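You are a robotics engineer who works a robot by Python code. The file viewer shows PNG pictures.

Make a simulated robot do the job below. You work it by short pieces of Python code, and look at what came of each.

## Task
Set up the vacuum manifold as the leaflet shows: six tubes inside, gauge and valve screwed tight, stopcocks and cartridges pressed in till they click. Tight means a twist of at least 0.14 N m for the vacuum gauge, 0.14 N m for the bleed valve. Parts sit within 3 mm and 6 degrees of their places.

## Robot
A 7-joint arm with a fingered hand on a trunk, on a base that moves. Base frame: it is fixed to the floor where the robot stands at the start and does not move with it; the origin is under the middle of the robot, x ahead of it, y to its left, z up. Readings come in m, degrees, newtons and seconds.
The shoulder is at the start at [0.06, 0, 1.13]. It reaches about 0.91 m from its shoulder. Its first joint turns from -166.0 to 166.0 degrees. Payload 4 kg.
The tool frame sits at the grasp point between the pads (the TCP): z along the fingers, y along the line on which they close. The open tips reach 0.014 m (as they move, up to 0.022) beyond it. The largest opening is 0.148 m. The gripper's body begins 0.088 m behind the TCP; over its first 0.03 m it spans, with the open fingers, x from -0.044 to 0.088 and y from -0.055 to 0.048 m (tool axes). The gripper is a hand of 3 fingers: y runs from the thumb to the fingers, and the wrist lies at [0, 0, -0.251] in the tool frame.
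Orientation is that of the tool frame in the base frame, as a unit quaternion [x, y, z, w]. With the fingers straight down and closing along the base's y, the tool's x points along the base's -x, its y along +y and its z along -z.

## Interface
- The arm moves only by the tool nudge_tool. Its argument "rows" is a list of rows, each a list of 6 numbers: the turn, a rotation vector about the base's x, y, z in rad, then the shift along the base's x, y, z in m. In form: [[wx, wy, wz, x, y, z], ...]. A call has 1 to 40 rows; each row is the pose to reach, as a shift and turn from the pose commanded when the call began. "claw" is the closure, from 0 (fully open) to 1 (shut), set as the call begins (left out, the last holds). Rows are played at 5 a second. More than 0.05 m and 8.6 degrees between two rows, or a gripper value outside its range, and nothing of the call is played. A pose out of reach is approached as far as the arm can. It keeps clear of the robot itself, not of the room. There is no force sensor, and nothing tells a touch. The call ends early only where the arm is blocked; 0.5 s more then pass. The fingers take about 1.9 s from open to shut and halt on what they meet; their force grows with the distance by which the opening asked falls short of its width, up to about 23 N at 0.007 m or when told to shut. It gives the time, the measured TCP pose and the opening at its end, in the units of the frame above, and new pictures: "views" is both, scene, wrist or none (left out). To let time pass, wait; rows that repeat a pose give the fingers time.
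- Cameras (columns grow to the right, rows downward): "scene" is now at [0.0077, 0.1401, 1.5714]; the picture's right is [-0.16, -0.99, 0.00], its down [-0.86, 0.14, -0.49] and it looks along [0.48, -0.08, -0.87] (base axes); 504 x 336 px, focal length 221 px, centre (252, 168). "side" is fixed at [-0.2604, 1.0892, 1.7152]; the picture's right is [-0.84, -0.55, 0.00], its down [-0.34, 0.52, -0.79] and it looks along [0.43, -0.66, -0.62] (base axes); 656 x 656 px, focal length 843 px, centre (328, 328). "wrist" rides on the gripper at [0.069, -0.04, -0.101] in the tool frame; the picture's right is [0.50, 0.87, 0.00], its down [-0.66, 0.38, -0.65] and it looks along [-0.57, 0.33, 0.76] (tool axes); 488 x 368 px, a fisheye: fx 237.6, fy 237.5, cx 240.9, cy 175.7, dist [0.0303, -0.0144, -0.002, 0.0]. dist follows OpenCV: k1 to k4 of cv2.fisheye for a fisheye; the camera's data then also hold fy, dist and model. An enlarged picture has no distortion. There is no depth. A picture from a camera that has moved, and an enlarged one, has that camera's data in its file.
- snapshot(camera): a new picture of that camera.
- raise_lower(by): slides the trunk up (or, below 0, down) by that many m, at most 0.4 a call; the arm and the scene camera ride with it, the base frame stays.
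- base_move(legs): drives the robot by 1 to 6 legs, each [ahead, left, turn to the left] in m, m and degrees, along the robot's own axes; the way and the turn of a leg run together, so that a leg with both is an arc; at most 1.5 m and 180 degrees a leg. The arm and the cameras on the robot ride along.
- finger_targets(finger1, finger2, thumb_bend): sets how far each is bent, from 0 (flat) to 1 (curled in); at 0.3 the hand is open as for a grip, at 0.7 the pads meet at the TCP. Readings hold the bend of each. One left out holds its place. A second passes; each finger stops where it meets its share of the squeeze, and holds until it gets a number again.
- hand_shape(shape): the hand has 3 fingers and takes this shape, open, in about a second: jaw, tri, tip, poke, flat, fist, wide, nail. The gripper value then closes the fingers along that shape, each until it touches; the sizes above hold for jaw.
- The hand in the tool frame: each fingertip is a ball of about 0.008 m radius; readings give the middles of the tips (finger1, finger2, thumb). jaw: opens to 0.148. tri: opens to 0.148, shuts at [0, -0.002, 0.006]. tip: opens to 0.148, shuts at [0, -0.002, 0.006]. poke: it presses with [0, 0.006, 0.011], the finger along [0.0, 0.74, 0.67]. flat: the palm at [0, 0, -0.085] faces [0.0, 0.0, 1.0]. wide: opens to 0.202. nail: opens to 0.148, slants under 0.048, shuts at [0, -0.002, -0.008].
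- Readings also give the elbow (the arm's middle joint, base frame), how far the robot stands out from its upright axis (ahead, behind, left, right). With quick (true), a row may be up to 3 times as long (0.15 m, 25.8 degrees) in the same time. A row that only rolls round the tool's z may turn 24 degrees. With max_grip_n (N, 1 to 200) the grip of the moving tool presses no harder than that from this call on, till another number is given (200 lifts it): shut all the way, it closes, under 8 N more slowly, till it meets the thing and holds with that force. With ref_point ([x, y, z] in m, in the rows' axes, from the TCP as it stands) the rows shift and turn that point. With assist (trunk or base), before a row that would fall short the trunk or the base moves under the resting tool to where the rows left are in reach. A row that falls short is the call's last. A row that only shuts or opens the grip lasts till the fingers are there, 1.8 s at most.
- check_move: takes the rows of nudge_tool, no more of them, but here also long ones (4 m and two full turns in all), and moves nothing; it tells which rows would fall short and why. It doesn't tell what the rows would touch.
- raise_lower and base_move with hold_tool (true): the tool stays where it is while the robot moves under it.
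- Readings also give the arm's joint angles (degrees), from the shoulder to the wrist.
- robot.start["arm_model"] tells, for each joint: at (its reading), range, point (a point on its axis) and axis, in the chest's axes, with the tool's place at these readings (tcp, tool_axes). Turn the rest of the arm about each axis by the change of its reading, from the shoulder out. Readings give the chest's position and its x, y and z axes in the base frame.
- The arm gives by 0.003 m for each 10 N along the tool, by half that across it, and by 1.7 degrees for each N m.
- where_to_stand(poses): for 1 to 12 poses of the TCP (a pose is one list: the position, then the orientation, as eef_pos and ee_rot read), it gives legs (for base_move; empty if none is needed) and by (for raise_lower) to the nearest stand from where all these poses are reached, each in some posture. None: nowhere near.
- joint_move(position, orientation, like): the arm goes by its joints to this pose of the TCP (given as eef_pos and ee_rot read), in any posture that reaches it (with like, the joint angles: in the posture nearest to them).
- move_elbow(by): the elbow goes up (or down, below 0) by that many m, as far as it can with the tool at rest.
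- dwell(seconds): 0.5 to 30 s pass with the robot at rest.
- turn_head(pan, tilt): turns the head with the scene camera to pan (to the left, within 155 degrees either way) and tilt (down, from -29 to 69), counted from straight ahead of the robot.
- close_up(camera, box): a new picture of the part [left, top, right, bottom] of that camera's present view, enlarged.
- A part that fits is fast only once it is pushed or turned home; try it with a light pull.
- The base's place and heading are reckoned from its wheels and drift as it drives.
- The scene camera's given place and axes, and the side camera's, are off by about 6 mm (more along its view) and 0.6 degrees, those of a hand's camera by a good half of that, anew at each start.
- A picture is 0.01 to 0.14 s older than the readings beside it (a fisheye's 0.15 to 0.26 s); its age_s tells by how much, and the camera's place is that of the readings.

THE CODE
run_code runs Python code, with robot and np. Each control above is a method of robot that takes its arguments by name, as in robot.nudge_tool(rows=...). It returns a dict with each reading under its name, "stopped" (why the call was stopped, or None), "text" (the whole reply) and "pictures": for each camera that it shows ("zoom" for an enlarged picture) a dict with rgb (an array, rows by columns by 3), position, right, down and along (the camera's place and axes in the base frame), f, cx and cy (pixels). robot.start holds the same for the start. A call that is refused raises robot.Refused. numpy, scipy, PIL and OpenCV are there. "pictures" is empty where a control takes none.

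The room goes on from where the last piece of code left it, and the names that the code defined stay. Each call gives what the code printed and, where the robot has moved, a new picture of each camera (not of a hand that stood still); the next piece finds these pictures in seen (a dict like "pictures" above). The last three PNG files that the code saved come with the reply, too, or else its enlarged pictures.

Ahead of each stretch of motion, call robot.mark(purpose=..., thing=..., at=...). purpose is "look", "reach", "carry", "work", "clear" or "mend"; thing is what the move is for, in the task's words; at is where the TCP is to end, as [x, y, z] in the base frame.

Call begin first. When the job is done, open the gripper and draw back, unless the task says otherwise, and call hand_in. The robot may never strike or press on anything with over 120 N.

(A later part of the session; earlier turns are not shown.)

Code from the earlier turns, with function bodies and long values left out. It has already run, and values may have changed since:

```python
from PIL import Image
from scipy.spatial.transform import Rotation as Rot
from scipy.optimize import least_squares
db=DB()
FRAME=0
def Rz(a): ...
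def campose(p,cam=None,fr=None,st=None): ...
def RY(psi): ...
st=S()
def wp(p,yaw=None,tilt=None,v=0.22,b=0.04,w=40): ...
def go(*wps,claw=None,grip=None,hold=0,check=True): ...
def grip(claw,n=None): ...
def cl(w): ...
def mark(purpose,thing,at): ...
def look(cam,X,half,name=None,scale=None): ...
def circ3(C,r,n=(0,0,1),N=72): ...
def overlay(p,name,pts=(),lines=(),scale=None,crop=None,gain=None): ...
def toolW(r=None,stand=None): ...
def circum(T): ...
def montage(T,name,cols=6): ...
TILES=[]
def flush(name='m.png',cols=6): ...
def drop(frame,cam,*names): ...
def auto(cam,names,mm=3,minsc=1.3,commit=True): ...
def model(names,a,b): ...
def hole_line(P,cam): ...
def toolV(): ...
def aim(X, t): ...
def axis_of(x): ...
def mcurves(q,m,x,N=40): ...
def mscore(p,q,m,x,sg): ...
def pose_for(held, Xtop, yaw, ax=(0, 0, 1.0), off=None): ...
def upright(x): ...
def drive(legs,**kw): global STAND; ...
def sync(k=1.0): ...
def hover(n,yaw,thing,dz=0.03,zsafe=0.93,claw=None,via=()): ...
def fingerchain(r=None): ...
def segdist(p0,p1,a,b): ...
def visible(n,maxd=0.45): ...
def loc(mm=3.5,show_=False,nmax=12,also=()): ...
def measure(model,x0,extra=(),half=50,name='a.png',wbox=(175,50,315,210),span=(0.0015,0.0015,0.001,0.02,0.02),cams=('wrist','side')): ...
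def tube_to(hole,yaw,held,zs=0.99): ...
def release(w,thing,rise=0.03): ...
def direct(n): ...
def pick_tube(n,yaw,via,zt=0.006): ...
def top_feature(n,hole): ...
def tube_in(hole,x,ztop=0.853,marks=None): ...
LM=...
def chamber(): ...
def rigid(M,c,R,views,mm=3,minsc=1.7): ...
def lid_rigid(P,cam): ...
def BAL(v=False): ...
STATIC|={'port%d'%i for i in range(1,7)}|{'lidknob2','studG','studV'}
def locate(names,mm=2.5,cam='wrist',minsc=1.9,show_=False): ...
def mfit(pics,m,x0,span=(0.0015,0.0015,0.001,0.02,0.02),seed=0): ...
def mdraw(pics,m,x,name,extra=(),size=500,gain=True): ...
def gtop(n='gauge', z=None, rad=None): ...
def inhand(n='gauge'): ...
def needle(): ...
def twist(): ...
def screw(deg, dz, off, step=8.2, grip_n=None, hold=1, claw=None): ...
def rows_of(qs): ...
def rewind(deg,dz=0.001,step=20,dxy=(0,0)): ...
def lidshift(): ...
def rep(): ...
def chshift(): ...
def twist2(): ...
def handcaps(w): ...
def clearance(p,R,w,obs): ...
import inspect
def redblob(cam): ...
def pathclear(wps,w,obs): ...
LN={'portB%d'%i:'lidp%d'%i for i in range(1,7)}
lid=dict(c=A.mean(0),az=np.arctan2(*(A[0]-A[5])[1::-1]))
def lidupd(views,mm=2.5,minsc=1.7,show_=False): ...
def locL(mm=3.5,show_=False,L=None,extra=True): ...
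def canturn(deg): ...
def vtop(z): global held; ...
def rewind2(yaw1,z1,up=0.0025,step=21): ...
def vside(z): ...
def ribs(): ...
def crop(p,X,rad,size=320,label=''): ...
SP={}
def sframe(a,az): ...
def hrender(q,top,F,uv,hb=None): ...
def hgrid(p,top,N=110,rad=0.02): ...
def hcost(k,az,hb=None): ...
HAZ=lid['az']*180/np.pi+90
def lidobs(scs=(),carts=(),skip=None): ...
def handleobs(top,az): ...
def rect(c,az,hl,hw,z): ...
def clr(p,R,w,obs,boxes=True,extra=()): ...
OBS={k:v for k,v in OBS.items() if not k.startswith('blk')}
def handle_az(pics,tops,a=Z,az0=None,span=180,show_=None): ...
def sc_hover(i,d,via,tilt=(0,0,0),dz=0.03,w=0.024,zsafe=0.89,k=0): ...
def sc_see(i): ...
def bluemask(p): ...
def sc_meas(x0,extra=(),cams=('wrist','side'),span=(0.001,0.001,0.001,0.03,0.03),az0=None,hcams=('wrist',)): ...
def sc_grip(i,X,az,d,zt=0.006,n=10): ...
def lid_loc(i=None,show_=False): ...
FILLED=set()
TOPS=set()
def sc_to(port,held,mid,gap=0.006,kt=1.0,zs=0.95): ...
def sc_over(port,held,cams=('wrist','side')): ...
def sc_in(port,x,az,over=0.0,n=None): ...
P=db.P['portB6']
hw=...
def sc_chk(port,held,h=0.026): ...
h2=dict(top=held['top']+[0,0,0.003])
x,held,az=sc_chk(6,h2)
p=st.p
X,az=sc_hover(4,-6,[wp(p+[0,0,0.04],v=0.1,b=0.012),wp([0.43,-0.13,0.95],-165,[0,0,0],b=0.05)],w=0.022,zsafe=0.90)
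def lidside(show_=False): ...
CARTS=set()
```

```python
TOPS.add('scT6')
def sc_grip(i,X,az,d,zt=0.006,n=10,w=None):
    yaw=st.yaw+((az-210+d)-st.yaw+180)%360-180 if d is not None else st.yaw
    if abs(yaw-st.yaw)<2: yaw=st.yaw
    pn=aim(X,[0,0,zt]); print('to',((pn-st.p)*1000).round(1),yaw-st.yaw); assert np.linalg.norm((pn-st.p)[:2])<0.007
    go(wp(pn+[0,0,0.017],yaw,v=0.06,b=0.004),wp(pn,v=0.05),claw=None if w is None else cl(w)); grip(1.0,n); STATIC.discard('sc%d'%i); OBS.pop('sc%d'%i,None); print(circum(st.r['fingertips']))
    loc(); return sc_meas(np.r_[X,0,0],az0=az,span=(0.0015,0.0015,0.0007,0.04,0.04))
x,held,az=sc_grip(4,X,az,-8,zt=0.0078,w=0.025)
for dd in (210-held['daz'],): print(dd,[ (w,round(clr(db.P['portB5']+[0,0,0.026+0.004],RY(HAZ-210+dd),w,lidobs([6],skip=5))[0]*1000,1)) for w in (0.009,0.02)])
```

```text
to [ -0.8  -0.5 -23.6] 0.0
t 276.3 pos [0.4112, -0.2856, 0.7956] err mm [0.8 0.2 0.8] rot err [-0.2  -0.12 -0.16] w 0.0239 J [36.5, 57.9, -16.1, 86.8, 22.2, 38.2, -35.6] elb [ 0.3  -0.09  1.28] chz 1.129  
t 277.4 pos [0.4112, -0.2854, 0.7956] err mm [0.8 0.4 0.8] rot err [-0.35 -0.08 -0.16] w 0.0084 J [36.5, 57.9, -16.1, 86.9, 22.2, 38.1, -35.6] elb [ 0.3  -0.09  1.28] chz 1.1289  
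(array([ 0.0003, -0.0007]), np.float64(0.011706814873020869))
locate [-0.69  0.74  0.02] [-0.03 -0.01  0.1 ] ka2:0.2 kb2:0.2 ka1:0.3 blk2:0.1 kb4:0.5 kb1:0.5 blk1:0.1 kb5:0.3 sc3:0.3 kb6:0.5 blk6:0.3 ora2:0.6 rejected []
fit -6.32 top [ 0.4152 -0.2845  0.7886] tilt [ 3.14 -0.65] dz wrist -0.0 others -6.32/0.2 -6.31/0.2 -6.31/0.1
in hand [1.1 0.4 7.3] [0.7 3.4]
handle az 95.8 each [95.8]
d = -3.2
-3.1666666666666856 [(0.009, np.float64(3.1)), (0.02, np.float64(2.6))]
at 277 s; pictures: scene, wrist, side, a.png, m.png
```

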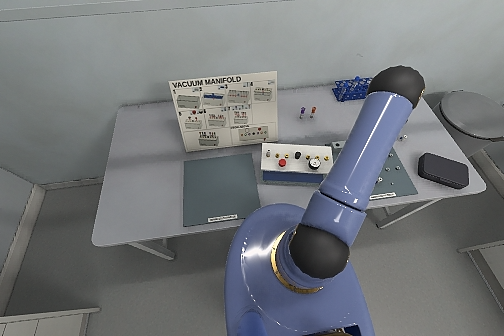

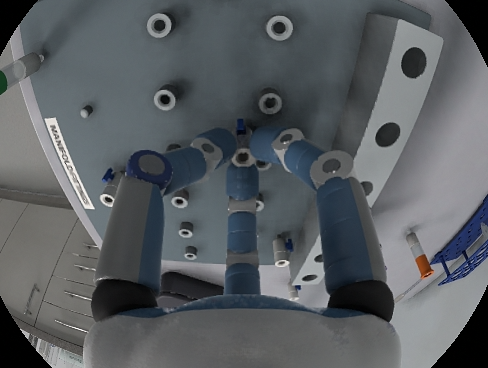

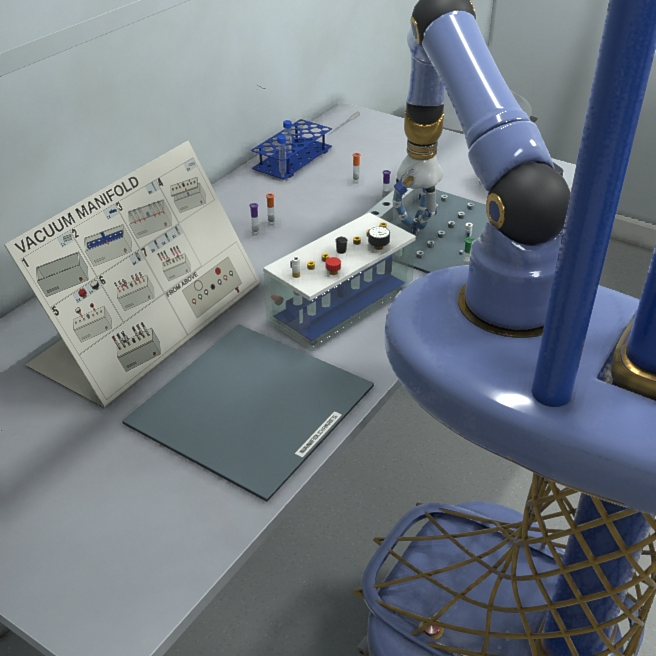

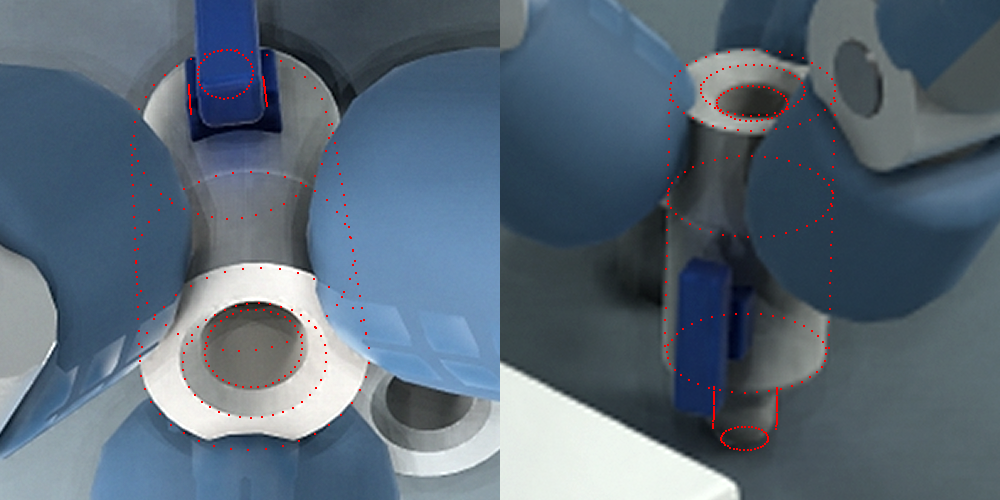

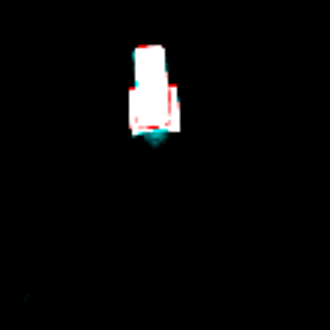

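```python
p=st.p
x,held,az=sc_to(5,held,[wp([p[0],p[1],0.85],v=0.12,b=0.02),wp([p[0]+0.005,p[1]+0.07,0.958],-150,b=0.06)],kt=0.9,zs=0.958)
```

```text
t 281.8 pos [0.4349, 0.0761, 0.9262] err mm [0.2 0.3 0.9] rot err [ 0.01 -0.12  0.26] w 0.0103 J [-39.2, 33.8, -49.6, 121.4, 34.4, 42.1, 102.9] elb [0.24 0.21 1.4 ] chz 1.1297  
locate [ 1.03 -1.41 -0.24] [-0.07 -0.17  0.09] portB1:0.7 portB2:0.2 portB3:0.7 portB4:1.4 lidknob3:0.3 ka1:0.6 gre1:1.0 rejected []
fit -6.22 top [0.4362 0.0751 0.9195] tilt [-0.28  0.26] dz wrist -0.4 others -6.17/0.0 -6.16/0.3 -6.13/0.2
in hand [1.1 0.6 5.8] [0.3 3.1]
handle az -9.3 each [-9.3]
d = -6.7
tip-port [ 1.21 -0.05  7.45] top-port [ 1.04  0.11 41.45] handle err 3.5
at 282 s; pictures: scene, wrist, side, a.png, m.png
```

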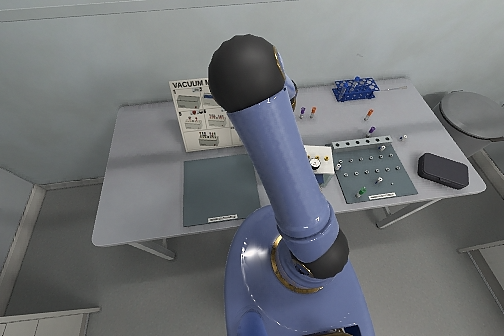

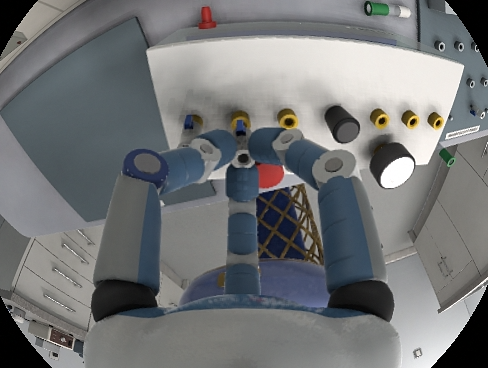

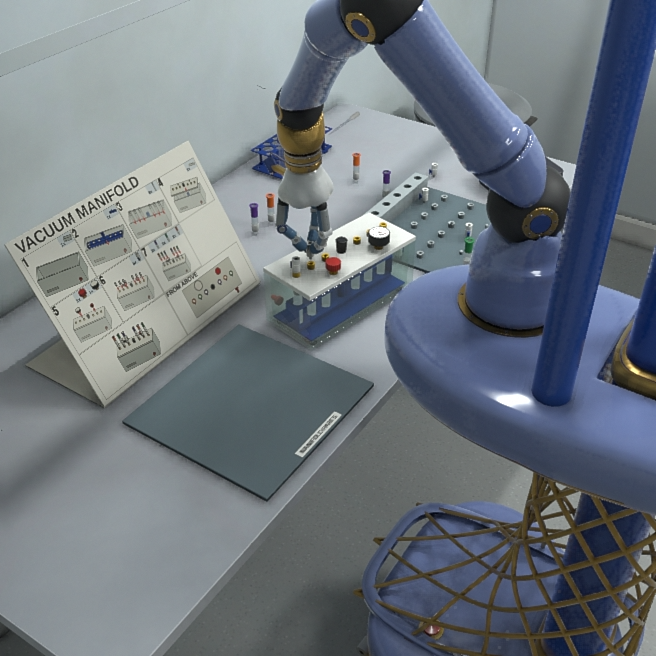

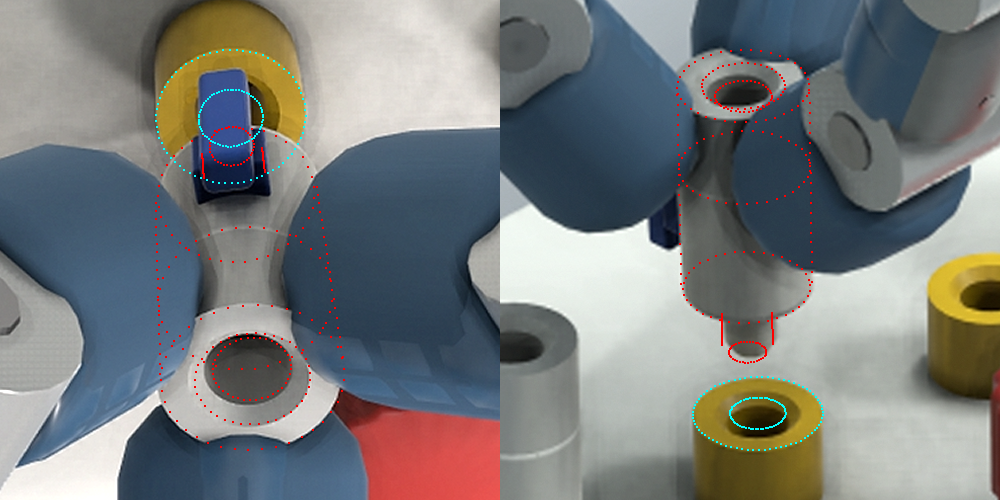

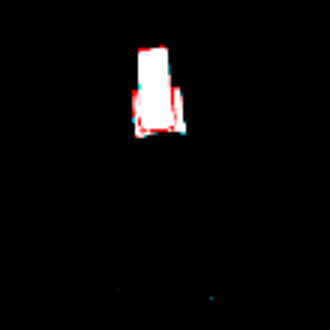

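```python
def sc_press(port,x,az,held,over=0.0045,pull=0.0022):
    P=db.P['portB%d'%port]; mark('work','stopcock',P+[0,0,0.026+held['top'][2]])
    sc_in(port,x,az,over=over,n=22); T=[crop(look('side',P+[0,0,0.008],20),P+[0,0,0.008],0.026,480,'pressed')]; e=np.array(st.r['eef_pos'])-st.p; print('give under the press mm',(e*1000).round(1))
    go(wp(st.p+[0,0,over+pull],v=0.012),hold=2,claw=1.0,grip=1.5)
    r=sc_chk(port,held); T.append(crop(look('side',P+[0,0,0.008],20),P+[0,0,0.008],0.026,480,'pulled')); montage(T,'s.png',2); return r
x,held,az=sc_press(5,x,az+(-0.5),held)
```

```text
corr [-0.9 -0.1 -5.4] -3.0 [-2.2  2.1  0. ]
t 284.3 pos [0.4342, 0.0757, 0.9072] err mm [0.4 0.  1.9] rot err [-0.23  0.01  0.02] w 0.0098 J [-37.5, 36.3, -47.7, 121.5, 37.5, 40.6, 103.7] elb [0.25 0.21 1.39] chz 1.1297  
give under the press mm [0.4 0.  1.9]
t 285.6 pos [0.4334, 0.0759, 0.9126] err mm [-0.4  0.2  0.6] rot err [-0.19  0.11  0.02] w 0.0098 J [-37.9, 35.9, -48.2, 121.4, 37.0, 41.2, 104.1] elb [0.25 0.21 1.39] chz 1.1297  
locate [-0.88 -1.22  0.8 ] [-0.03 -0.02  0.12] portB1:0.7 portB2:0.7 portB3:0.8 lidknob3:0.2 ka1:0.7 gre1:0.3 rejected []
fit -6.62 top [0.4345 0.0749 0.9049] tilt [-0.37 -0.4 ] dz wrist -1.5 others -6.60/0.1 -6.54/0.3 -6.09/0.8
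in hand [1.1 1.4 5.7] [0.6 3.9]
handle az -11.3 each [-11.3]
d = -7.7
top-port [-0.67 -0.11 26.88] handle err 1.5 tool z: seen 0.9106 read 0.9126 cmd 0.9120 (array([-0.0003,  0.0002]), np.float64(0.013377149267701505))
at 286 s; pictures: scene, wrist, side, a.png, m.png, s.png
```

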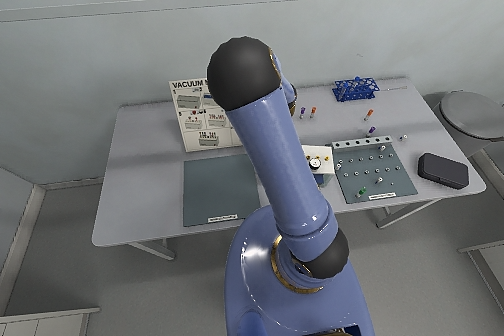

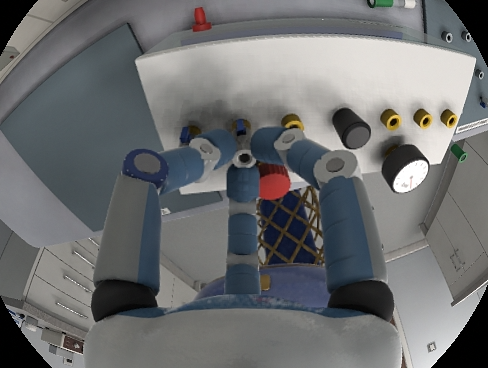

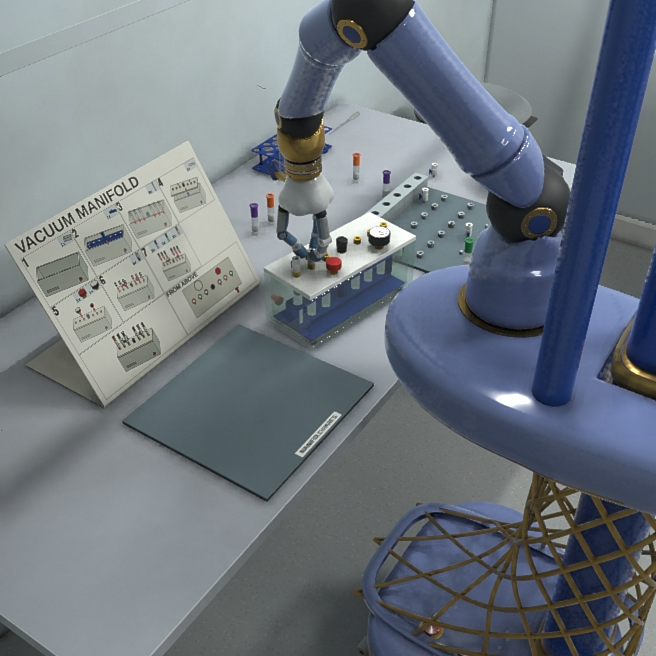

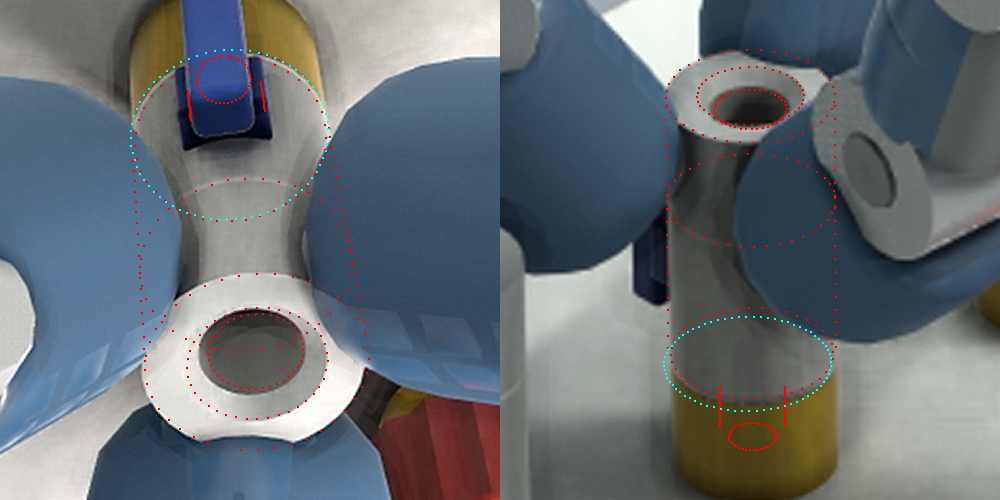

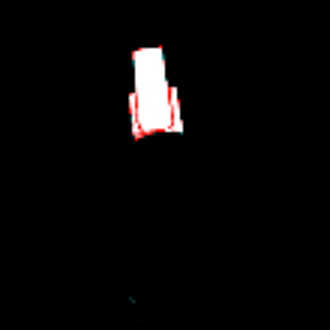

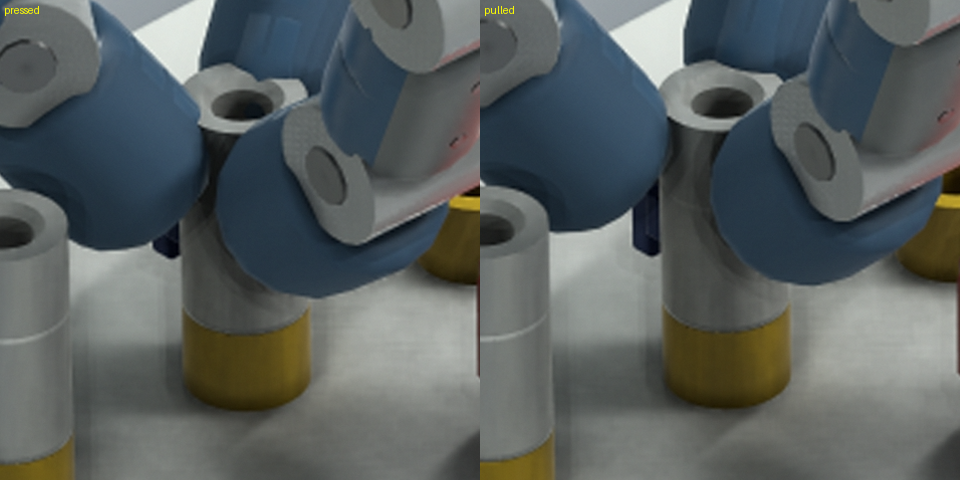

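```python
def sc_release(port,w=0.021,thing='stopcock',back=0.0008):
    mark('clear',thing,st.p+[0,0,0.035]); go(wp(st.p-[0,0,back],v=0.01),claw=cl(w),grip=200); TOPS.add('scT%d'%port); return wp(st.p+[0,0,0.04],v=0.1,b=0.012)
up=sc_release(5)
X,az=sc_hover(6,-6,[up,wp([0.385,-0.14,0.95],-160,[0,0,0],b=0.05)],w=0.021,zsafe=0.90)
lidside()
```

```text
t 286.9 pos [0.4352, 0.0768, 0.9111] err mm [ 1.4  1.1 -0.1] rot err [-0.23  0.01  0.02] w 0.0206 J [-37.8, 36.0, -48.1, 121.2, 37.0, 41.2, 104.1] elb [0.25 0.21 1.39] chz 1.1297  
t 292.0 pos [0.3129, -0.3296, 0.8193] err mm [ 1.4 -2.1  0.9] rot err [-0.19 -0.31  0.16] w 0.0208 J [49.2, 51.8, -13.7, 94.4, 18.8, 35.7, -64.7] elb [ 0.24 -0.12  1.31] chz 1.1297  
locate [ 0.02 -1.8   0.21] [ 0.01  0.   -0.05] sc6:0.4 kb3:0.5 kb5:0.9 kb2:0.1 kb1:0.2 ka2:0.5 ka6:0.4 ka1:0.3 blk4:0.2 blk3:0.2 blk2:0.3 ora2:0.4 rejected []
BA rms 0.42 n 763 big: []
stand 1 [-0.6  0.4] 0.12; stand 2 [-0.3  0.6] 0.23; stand 3 [ 0.8 -2.5] 0.42; frame off [ 0.1 -1.6  0.2] [ 0.03  0.   -0.05]
sc6 direct-map [-0.1 -0.   0. ] score 2.4
in tool [-0.1 -1.8 29.3]
handle az 117.0 each [117.]
pose [0.4188 0.0007 0.8781] tilt [-0.  0.] az -102.78 res [0.4, 0.1, 0.2, 0.2, 0.0, 0.1]
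[('lidp1', 'si'), ('lidp3', 'si'), ('lidp4', 'si'), ('lidknob', 'si'), ('sct5', 'si'), ('sct6', 'si')] lid moved [ 0.22 -1.27  0.  ] 0.0
at 292 s; pictures: scene, wrist, side, m.png, a.png
```

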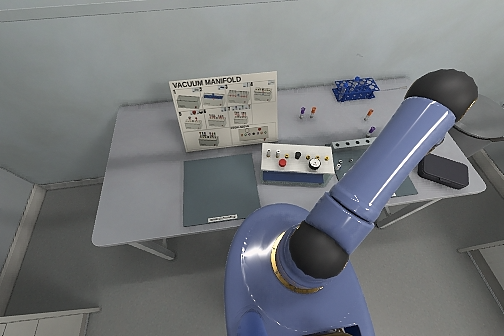

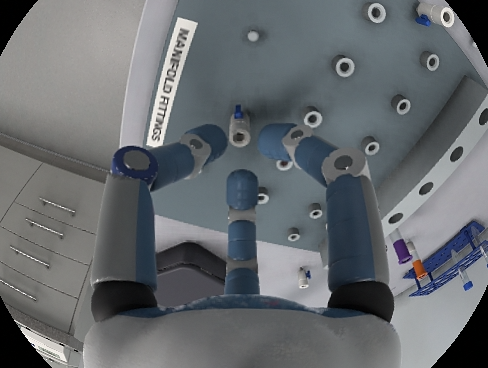

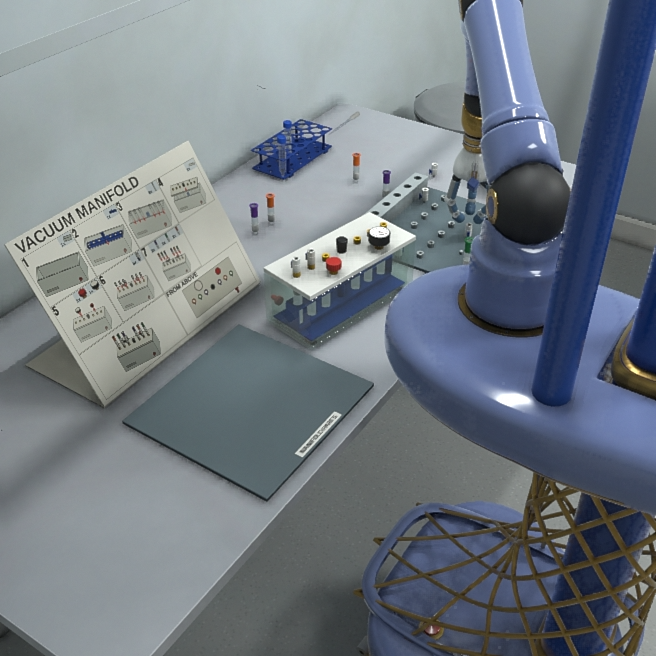

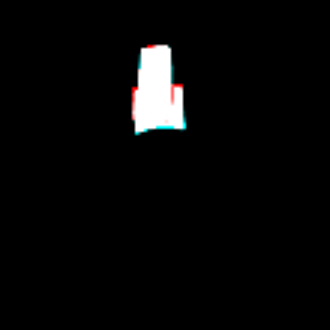

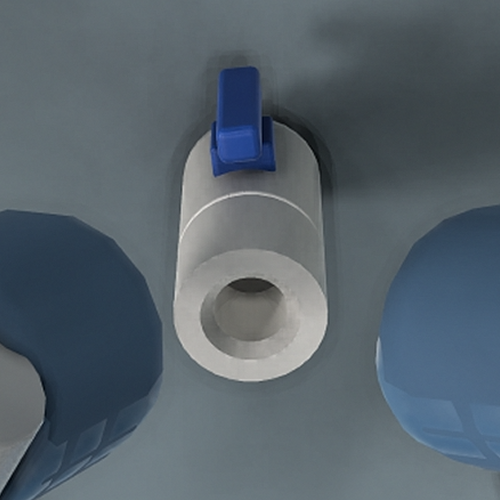

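```python
r=auto('scene',['portB1','portB2','portB3','portB4','scT5','scT6','lidknob3','sc5','blk1','ka1','ka2'],mm=2,commit=False); TILES.clear(); print({n:((v[3][:2]*1000).round(1).tolist(),round(float(v[2]),1)) for n,v in r.items()})
p=look('side',[0.44,0.13,0.86],50); overlay(p,'s.png',lines=[rect(lid['c'],lid['az'],0.1345,0.0595,0.8678)])
x,held,az=sc_grip(6,X,az,None,zt=0.0078,w=0.025)
dd=210-held['daz']; print(dd,[ (w,clr(db.P['portB4']+[0,0,0.026+0.004],RY(HAZ-210+dd),w,lidobs([5,6],skip=4))) for w in (0.009,0.02)])
```

```text
{'portB1': ([-0.4, 0.8], 1.6), 'portB2': ([-0.3, 0.9], 1.5), 'portB3': ([-0.4, 1.0], 1.6), 'portB4': ([-0.5, 1.1], 1.5), 'scT5': ([-0.5, 1.2], 1.8), 'scT6': ([-0.5, 1.3], 1.7), 'lidknob3': ([-0.3, 0.8], 1.8), 'sc5': ([-0.2, 0.2], 1.6), 'blk1': ([0.1, 0.3], 2.2), 'ka1': ([-0.0, 0.3], 1.6), 'ka2': ([-0.0, 0.3], 1.6)}
to [ -1.6   0.1 -21.5] 0.0
t 292.9 pos [0.3101, -0.3269, 0.7968] err mm [ 0.2  0.5 -0.1] rot err [-0.19 -0.31  0.16] w 0.026 J [50.1, 54.3, -12.8, 94.1, 19.2, 33.5, -65.3] elb [ 0.24 -0.13  1.3 ] chz 1.1297  
t 294.4 pos [0.31, -0.3268, 0.7971] err mm [0.1 0.6 0.2] rot err [-0.19 -0.31  0.16] w 0.0099 J [50.1, 54.3, -12.8, 94.2, 19.2, 33.4, -65.3] elb [ 0.24 -0.13  1.3 ] chz 1.1297  
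(array([0.0011, 0.0015]), np.float64(0.012008356675401538))
locate [-0.08  0.47  0.88] [-0.01  0.04  0.02] kb3:0.4 kb4:0.1 kb2:0.2 kb5:0.2 kb1:0.5 ka2:0.5 ka1:0.3 ka6:0.5 blk3:0.3 blk4:0.4 blk2:0.1 ora2:0.1 rejected []
fit -5.44 top [ 0.3162 -0.3268  0.7898] tilt [2.1  2.27] dz wrist -1.0 others -5.41/0.7 -5.32/1.1 -4.98/0.9
in hand [1.3 2.1 7.3] [2.4 2.1]
handle az 117.0 each [117.]
d = -5.9
-5.916666666666686 [(0.009, (np.float64(0.004226919423625004), 'p5')), (0.02, (np.float64(0.0015446953233585765), 'valve'))]
at 294 s; pictures: scene, wrist, side, s.png, a.png, m.png
```

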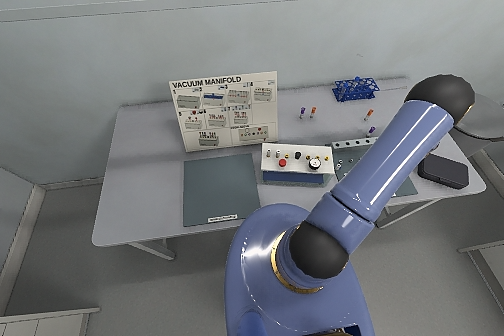

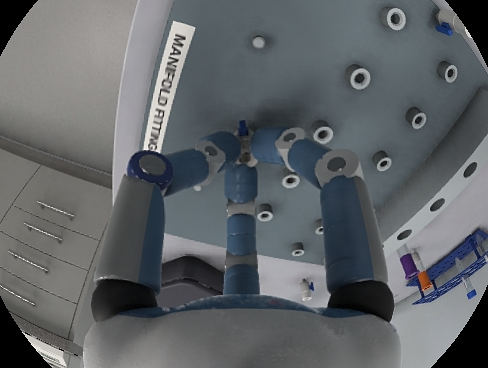

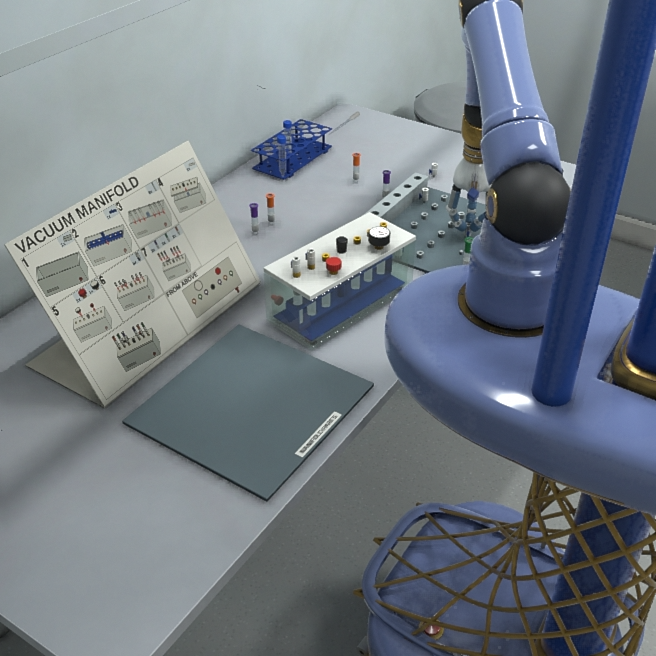

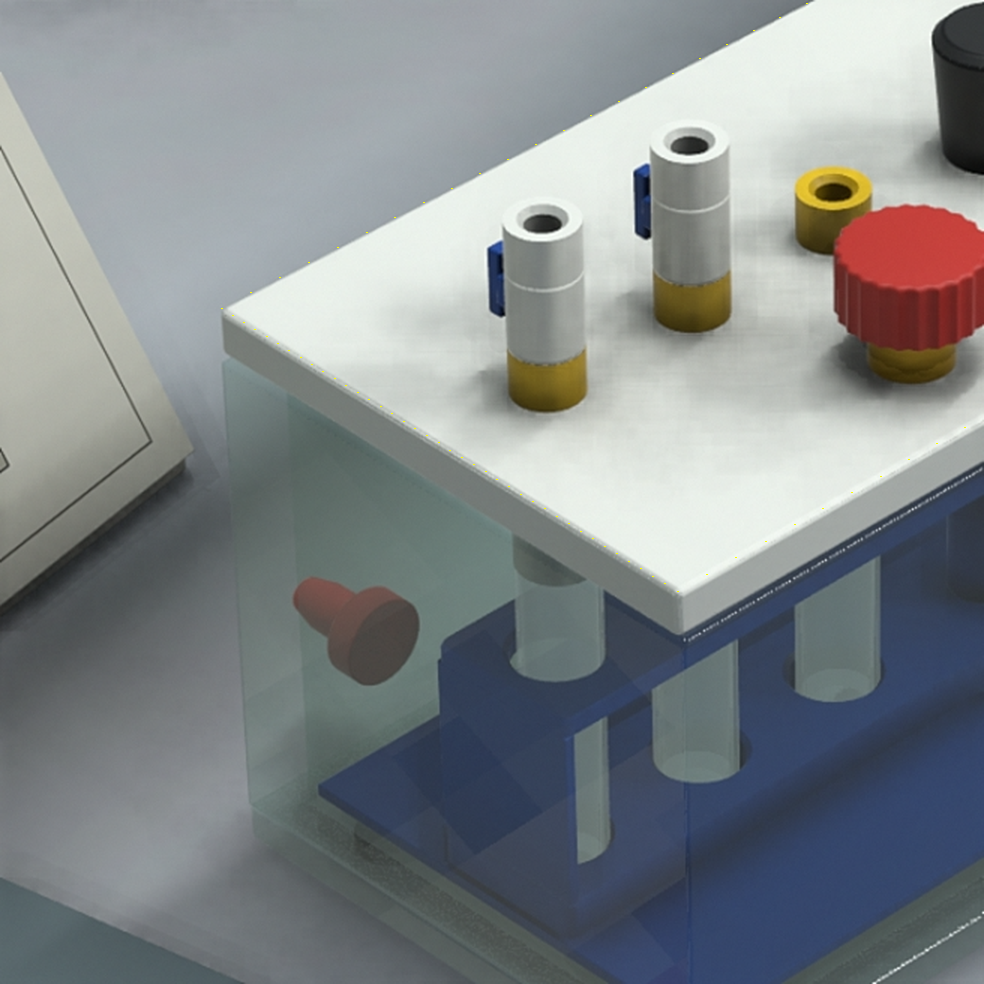

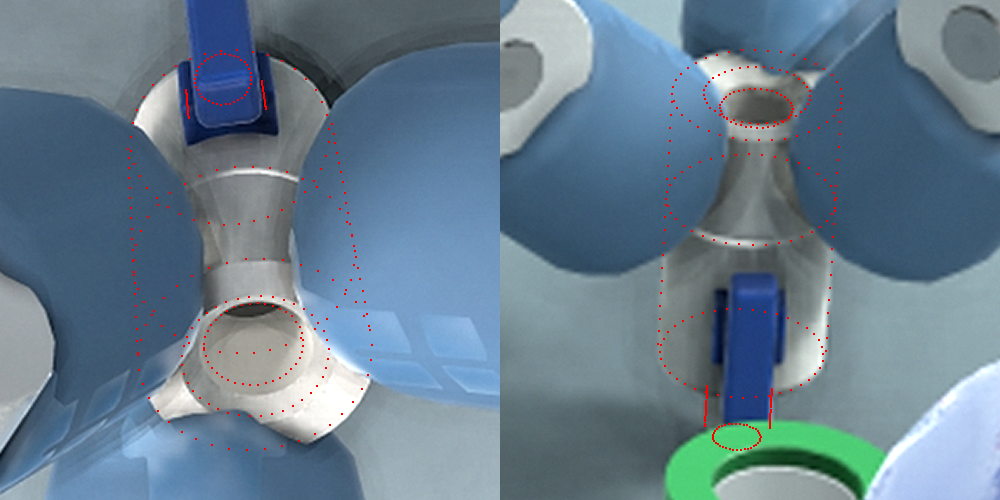

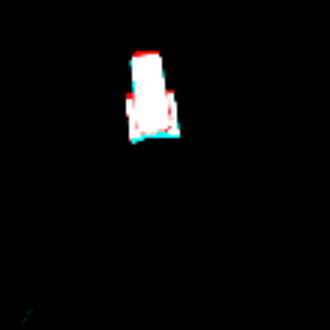

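```python
p=st.p
x,held,az=sc_to(4,held,[wp([p[0],p[1],0.85],v=0.12,b=0.02),wp([p[0]+0.04,p[1]+0.07,0.958],-135,b=0.06)],kt=0.9,zs=0.958)
```

```text
t 299.3 pos [0.4285, 0.0417, 0.9245] err mm [ 0.5 -0.  -0.8] rot err [0.24 0.1  0.28] w 0.0107 J [-34.4, 32.3, -49.4, 123.5, 35.1, 39.2, 99.6] elb [0.24 0.19 1.4 ] chz 1.1293  
locate [ 0.16 -2.37 -1.1 ] [-0.15 -0.17  0.23] portB1:1.1 portB2:1.0 portB3:0.2 ka1:1.1 gre1:2.1 ka2:0.8 kb2:0.5 rejected []
fit -5.74 top [0.4301 0.039  0.9183] tilt [ 2.46 -0.9 ] dz wrist -0.6 others -5.74/0.0 -5.64/0.4 -5.51/0.6
in hand [1.4 2.5 6.6] [4.1 0.7]
handle az -15.8 each [-15.8]
d = -2.9
tip-port [ 0.9  -0.12  6.29] top-port [ 2.36 -0.66 40.25] handle err -3.0
at 299 s; pictures: scene, wrist, side, a.png, m.png
```

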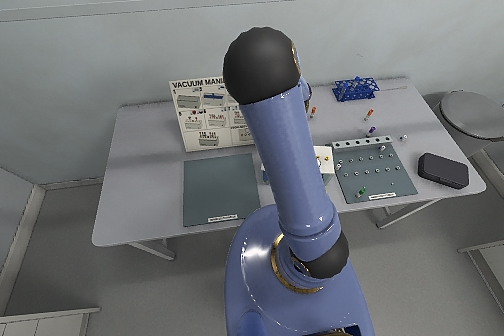

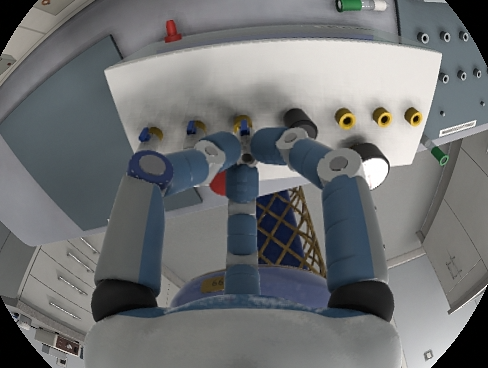

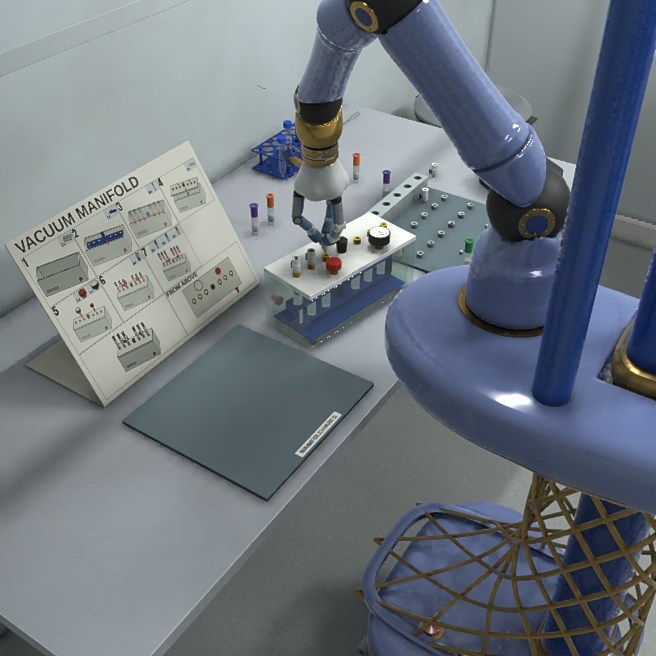

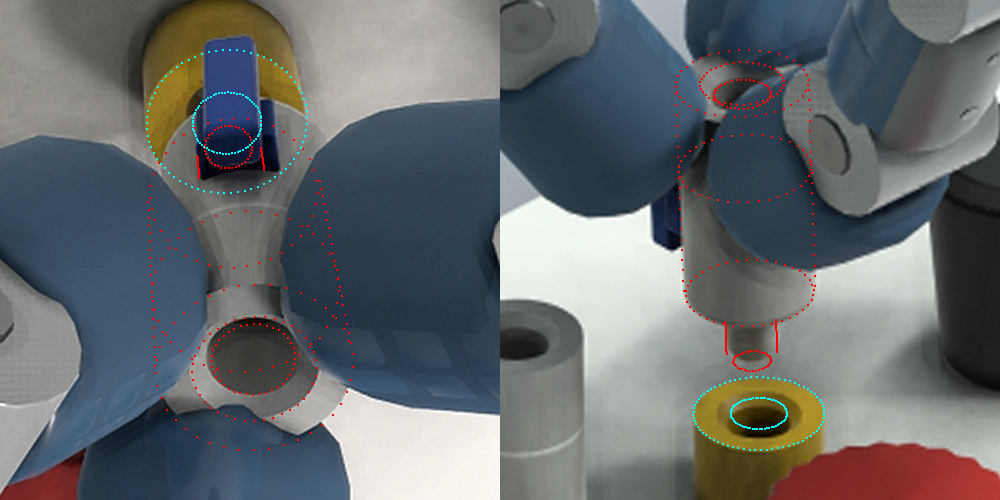

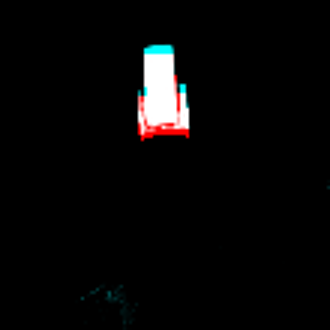

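```python
def lidjoint(skip=(),show_=False,scene=False):
    key=('wrist',FRAME); R0_=lid.get('R',Rz(lid['az'])); c0=lid['c']
    N=[n for n in ['portB%d'%i for i in range(1,7)] if n not in FILLED]+['lidknob3']+sorted(TOPS); N=[n for n in N if n not in skip]
    db.fr.pop(key,None); drop(FRAME,'wrist'); o0=toolV()[0]
    E=sorted([n for n in STATIC if visible(n,0.5)],key=lambda n:np.linalg.norm(db.P[n]-o0))[:9]
    ow={n:v for n,v in auto('wrist',[n for n in N if visible(n)]+E,mm=3.5,commit=False).items() if v[2]>1.8}
    os_={n:v for n,v in auto('side',N,mm=2.5,commit=False).items() if v[2]>1.85}
    ob=[('wrist',n,v) for n,v in ow.items()]+[('side',n,v) for n,v in os_.items()]
    if scene: ob+=[('scene',n,v) for n,v in auto('scene',N+[n for n in ('blk1','blk2','blk3','ka1','ka2','kb1','kb2') if n in STATIC],mm=2.5,commit=False).items() if v[2]>1.45]
    def pose(y): return np.r_[c0[:2]+y[:2],0.87805+y[2]],Rot.from_rotvec([y[3],y[4],0]).as_matrix()@Rz(lid['az']+y[5])
    def res(y):
        c,R=pose(y); r=[]
        for cam,n,(p,uv,sc,e) in ob:
            o,Rc=campose(p,None,{key:y[6:12],('scene',FRAME):y[12:]}); X=c+R@LM[LN[n]] if n in LN else db.P[n]; k=(X-o)@Rc; pxm=p['f']/k[2]
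            r+=list((k[:2]/k[2]*p['f']+[p['cx'],p['cy']]-uv)/max(0.4,pxm*{'wrist':0.0002,'side':0.00012,'scene':0.00025}[cam]))
        return np.r_[r,y[2]/0.0005,y[3:5]/0.004,y[6:12]/np.array([0.0012]*3+[0.0016]*3),y[12:]/0.0005]
    while True:
        sol=least_squares(res,np.zeros(18),x_scale=1e-3,loss='soft_l1',f_scale=1.5); e=np.linalg.norm(sol.fun[:2*len(ob)].reshape(-1,2),axis=1)
        if e.max()>3.5: print('drop',ob[e.argmax()][:2]); ob.pop(int(e.argmax()))
        else: break
    y=sol.x; c,R=pose(y); db.fr[key]=y[6:12]; lid.update(c=c,az=lid['az']+y[5],R=R)
    for n,m in LN.items(): db.P[n]=c+R@LM[m]
    print('lid',c,'az %.2f'%np.degrees(lid['az']),'dz mm %.2f'%(y[2]*1000),'tilt',np.degrees(y[3:5]).round(2),'| wrist',(y[6:9]*1000).round(1),np.degrees(y[9:12]).round(2),'|',' '.join('%s%s:%.1f'%(o[0][:2],o[1].replace('portB','p').replace('lidknob3','K'),v) for o,v in zip(ob,e)))
    if show_: flush('l.png')
    else: TILES.clear()
def sc_over(port,held,cams=('wrist','side')):
    lidjoint(); P=db.P['portB%d'%port]; o,Rt=toolV(); x,h,az=sc_meas(np.r_[o+Rt@held['top'],(Rt@held['ax'])[:2]],[circ3(P,0.003),circ3(P,0.007)],cams=cams,az0=st.yaw+held['daz'],span=(0.001,0.001,0.001,0.025,0.025))
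    print('tip-port',((x[:3]-axis_of(x)*0.034-P)*1000).round(2),'top-port',((x[:3]-P)*1000).round(2),'handle err %.1f'%((az-np.degrees(lid['az'])-90+180)%360-180)); return x,h,az
x,held,az=sc_over(4,held)
```

```text
lid [0.4182 0.0017 0.8788] az -102.77 dz mm 0.79 tilt [-0.    0.02] | wrist [-0.7 -0.4 -0.8] [ 0.02 -0.07  0.06] | wrp1:0.2 wrp2:0.3 wrp3:0.4 wrka1:0.4 wrgre1:0.6 wrka2:0.1 wrkb2:0.5 wrkb3:0.6 sip1:0.4 sip3:0.2 sip4:0.5 siK:0.4 siscT5:0.4 siscT6:0.5
fit -5.79 top [0.4293 0.04   0.9191] tilt [ 2.37 -1.12] dz wrist -0.2 others -5.78/0.1 -5.70/0.4 -5.59/0.6
in hand [1.8 2.3 6.5] [4.3 0.8]
handle az -16.0 each [-16.]
d = -2.7
tip-port [ 0.88 -0.06  6.33] top-port [ 2.29 -0.72 40.3 ] handle err -3.3
at 299 s; pictures: a.png, m.png
```

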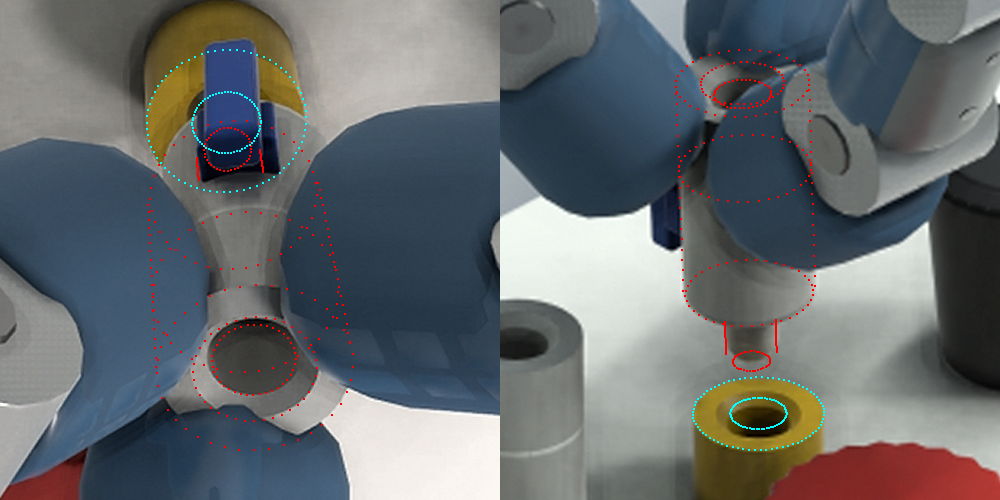

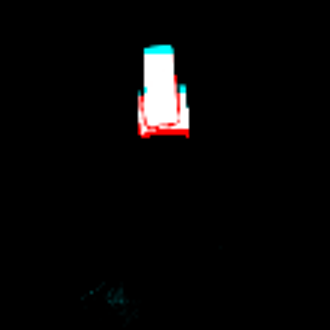

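```python
import os,glob
print(os.getcwd(),len(glob.glob('*.png')),sorted(glob.glob('*.png'),key=os.path.getmtime)[-12:])
old=SP['side',5]; new=look('side',db.P['sc5']-[0,0,0.017],20)
Xc=db.P['sc5']-[0,0,0.017]
a=crop(old,Xc,0.035,600,'254 s'); b=crop(new,Xc,0.035,600,'now'); d=Image.fromarray(np.clip(128+3*(np.array(b).astype(int)-np.array(a)),0,255).astype(np.uint8)); montage([a,b,d],'m.png',3)
look('side',db.P['ch4'],12,'s.png');
```

```text
/workdir/runs/start0 9 ['b.png', 'l.png', 'c.png', 'v.png', 'g.png', 'w.png', 's.png', 'a.png', 'm.png']
at 299 s; pictures: m.png, s.png
```

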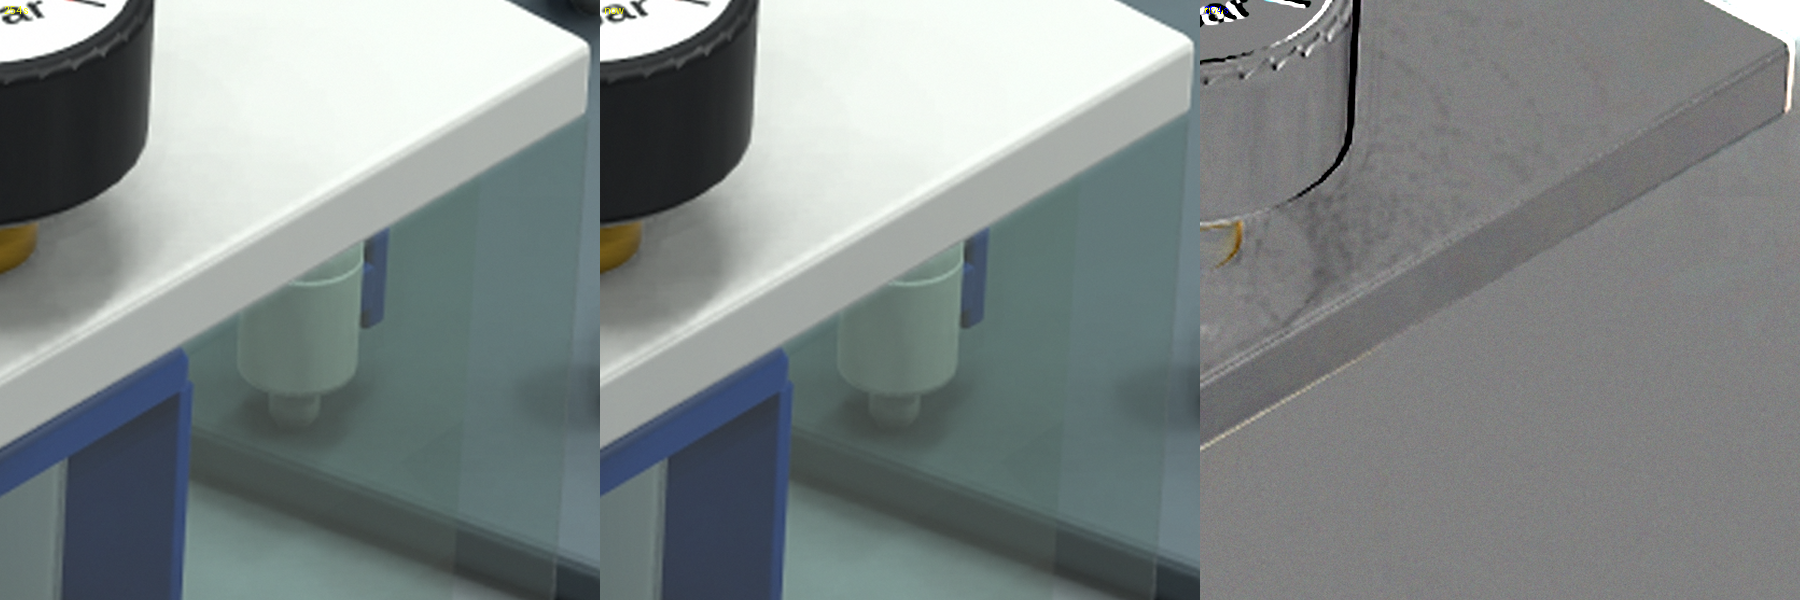

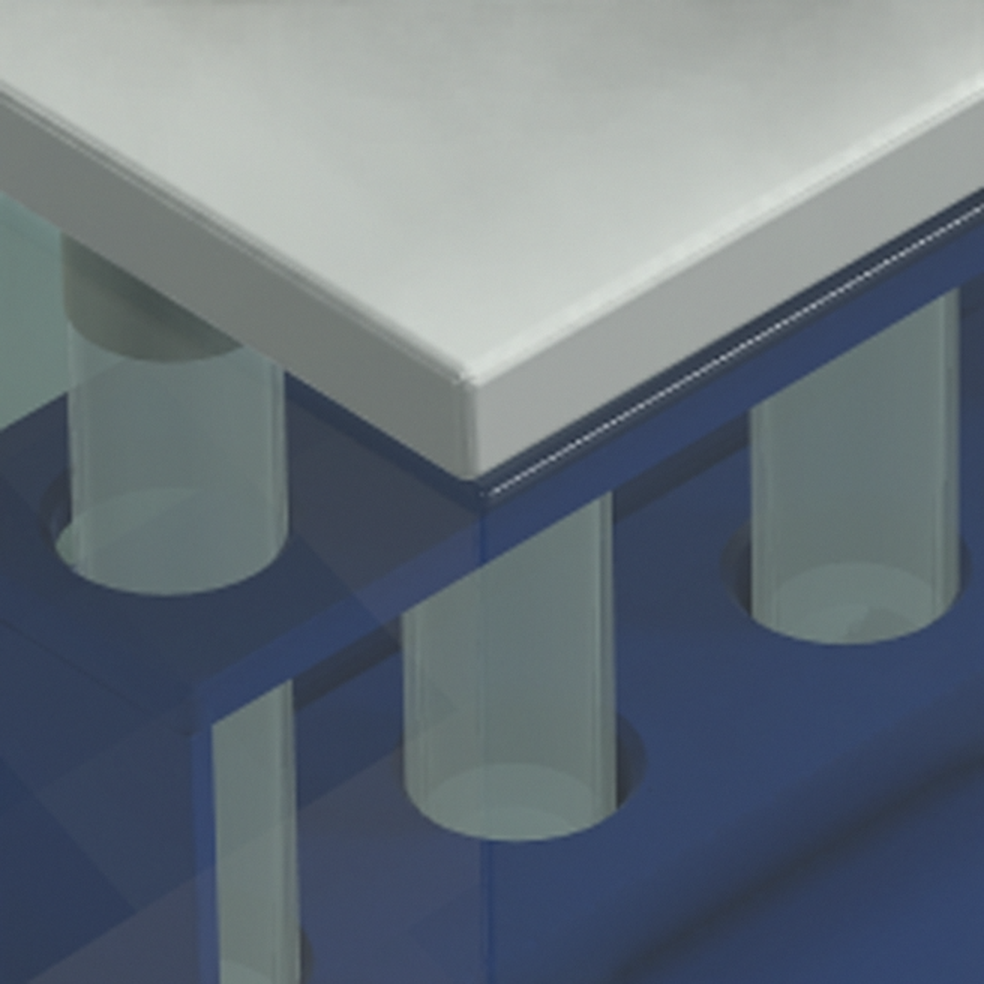

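```python
src=inspect.getsource(lidjoint).replace('0.87805','0.8787').replace('y[2]/0.0005,y[3:5]/0.004','y[2]/0.0003,y[3:5]/0.002'); exec(src)
src=inspect.getsource(lidupd).replace('0.87805','0.8787'); exec(src)
def sc_chk(port,held,h=0.026):
    FILLED.add('portB%d'%port); lidjoint(); P=db.P['portB%d'%port]; o,Rt=toolV()
    x,hd,az=sc_meas(np.r_[P+[0,0,h],0,0],[circ3(P,0.007)],az0=np.degrees(lid['az'])+90,span=(0.0005,0.0005,0.0007,0.01,0.01))
    print('top-port',((x[:3]-P)*1000).round(2),'handle err %.1f'%((az-np.degrees(lid['az'])-90+180)%360-180),'tool z: seen %.4f read %.4f cmd %.4f'%(toolV()[0][2],toolW()[0][2],st.p[2]),circum(st.r['fingertips'])); return x,hd,az
x,held,az=sc_press(4,x,az+1.0,held)
```

```text
corr [-2.6  0.8 -4.4] 2.2 [-3.9 -2.6  0. ]
t 301.4 pos [0.4275, 0.0443, 0.9131] err mm [2.1 1.7 6.7] rot err [-0.15 -0.19 -0.07] w 0.012 J [-34.0, 31.8, -47.0, 126.8, 37.5, 32.4, 96.4] elb [0.24 0.19 1.4 ] chz 1.1301  
give under the press mm [2.1 1.7 6.7]
t 302.9 pos [0.4268, 0.0431, 0.9145] err mm [1.4 0.5 1.4] rot err [-0.06  0.01 -0.33] w 0.0102 J [-34.2, 31.6, -47.4, 126.8, 37.0, 33.0, 96.7] elb [0.24 0.19 1.4 ] chz 1.1299  
lid [0.4182 0.0017 0.8788] az -102.76 dz mm 0.12 tilt [-0.01  0.  ] | wrist [ 0.1 -0.4  0.3] [-0.   -0.08 -0.06] | wrp1:0.5 wrp2:0.5 wrp3:0.2 wrka1:0.1 wrgre1:0.4 wrka2:0.2 wrkb2:0.3 wrkb3:0.8 sip1:0.4 sip3:0.1 siscT5:0.1 siscT6:0.0
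fit -5.18 top [0.4266 0.0396 0.9052] tilt [-0.08 -0.04] dz wrist -0.6 others -5.13/1.2 -5.09/0.3 -5.03/1.0
in hand [1.9 3.3 9.8] [4.6 0.9]
handle az -13.3 each [-13.3]
d = -3.2
top-port [-0.42 -1.05 26.39] handle err -0.5 tool z: seen 0.9148 read 0.9145 cmd 0.9131 (array([0.0019, 0.001 ]), np.float64(0.012778152249512587))
at 303 s; pictures: scene, wrist, side, a.png, m.png, s.png
```

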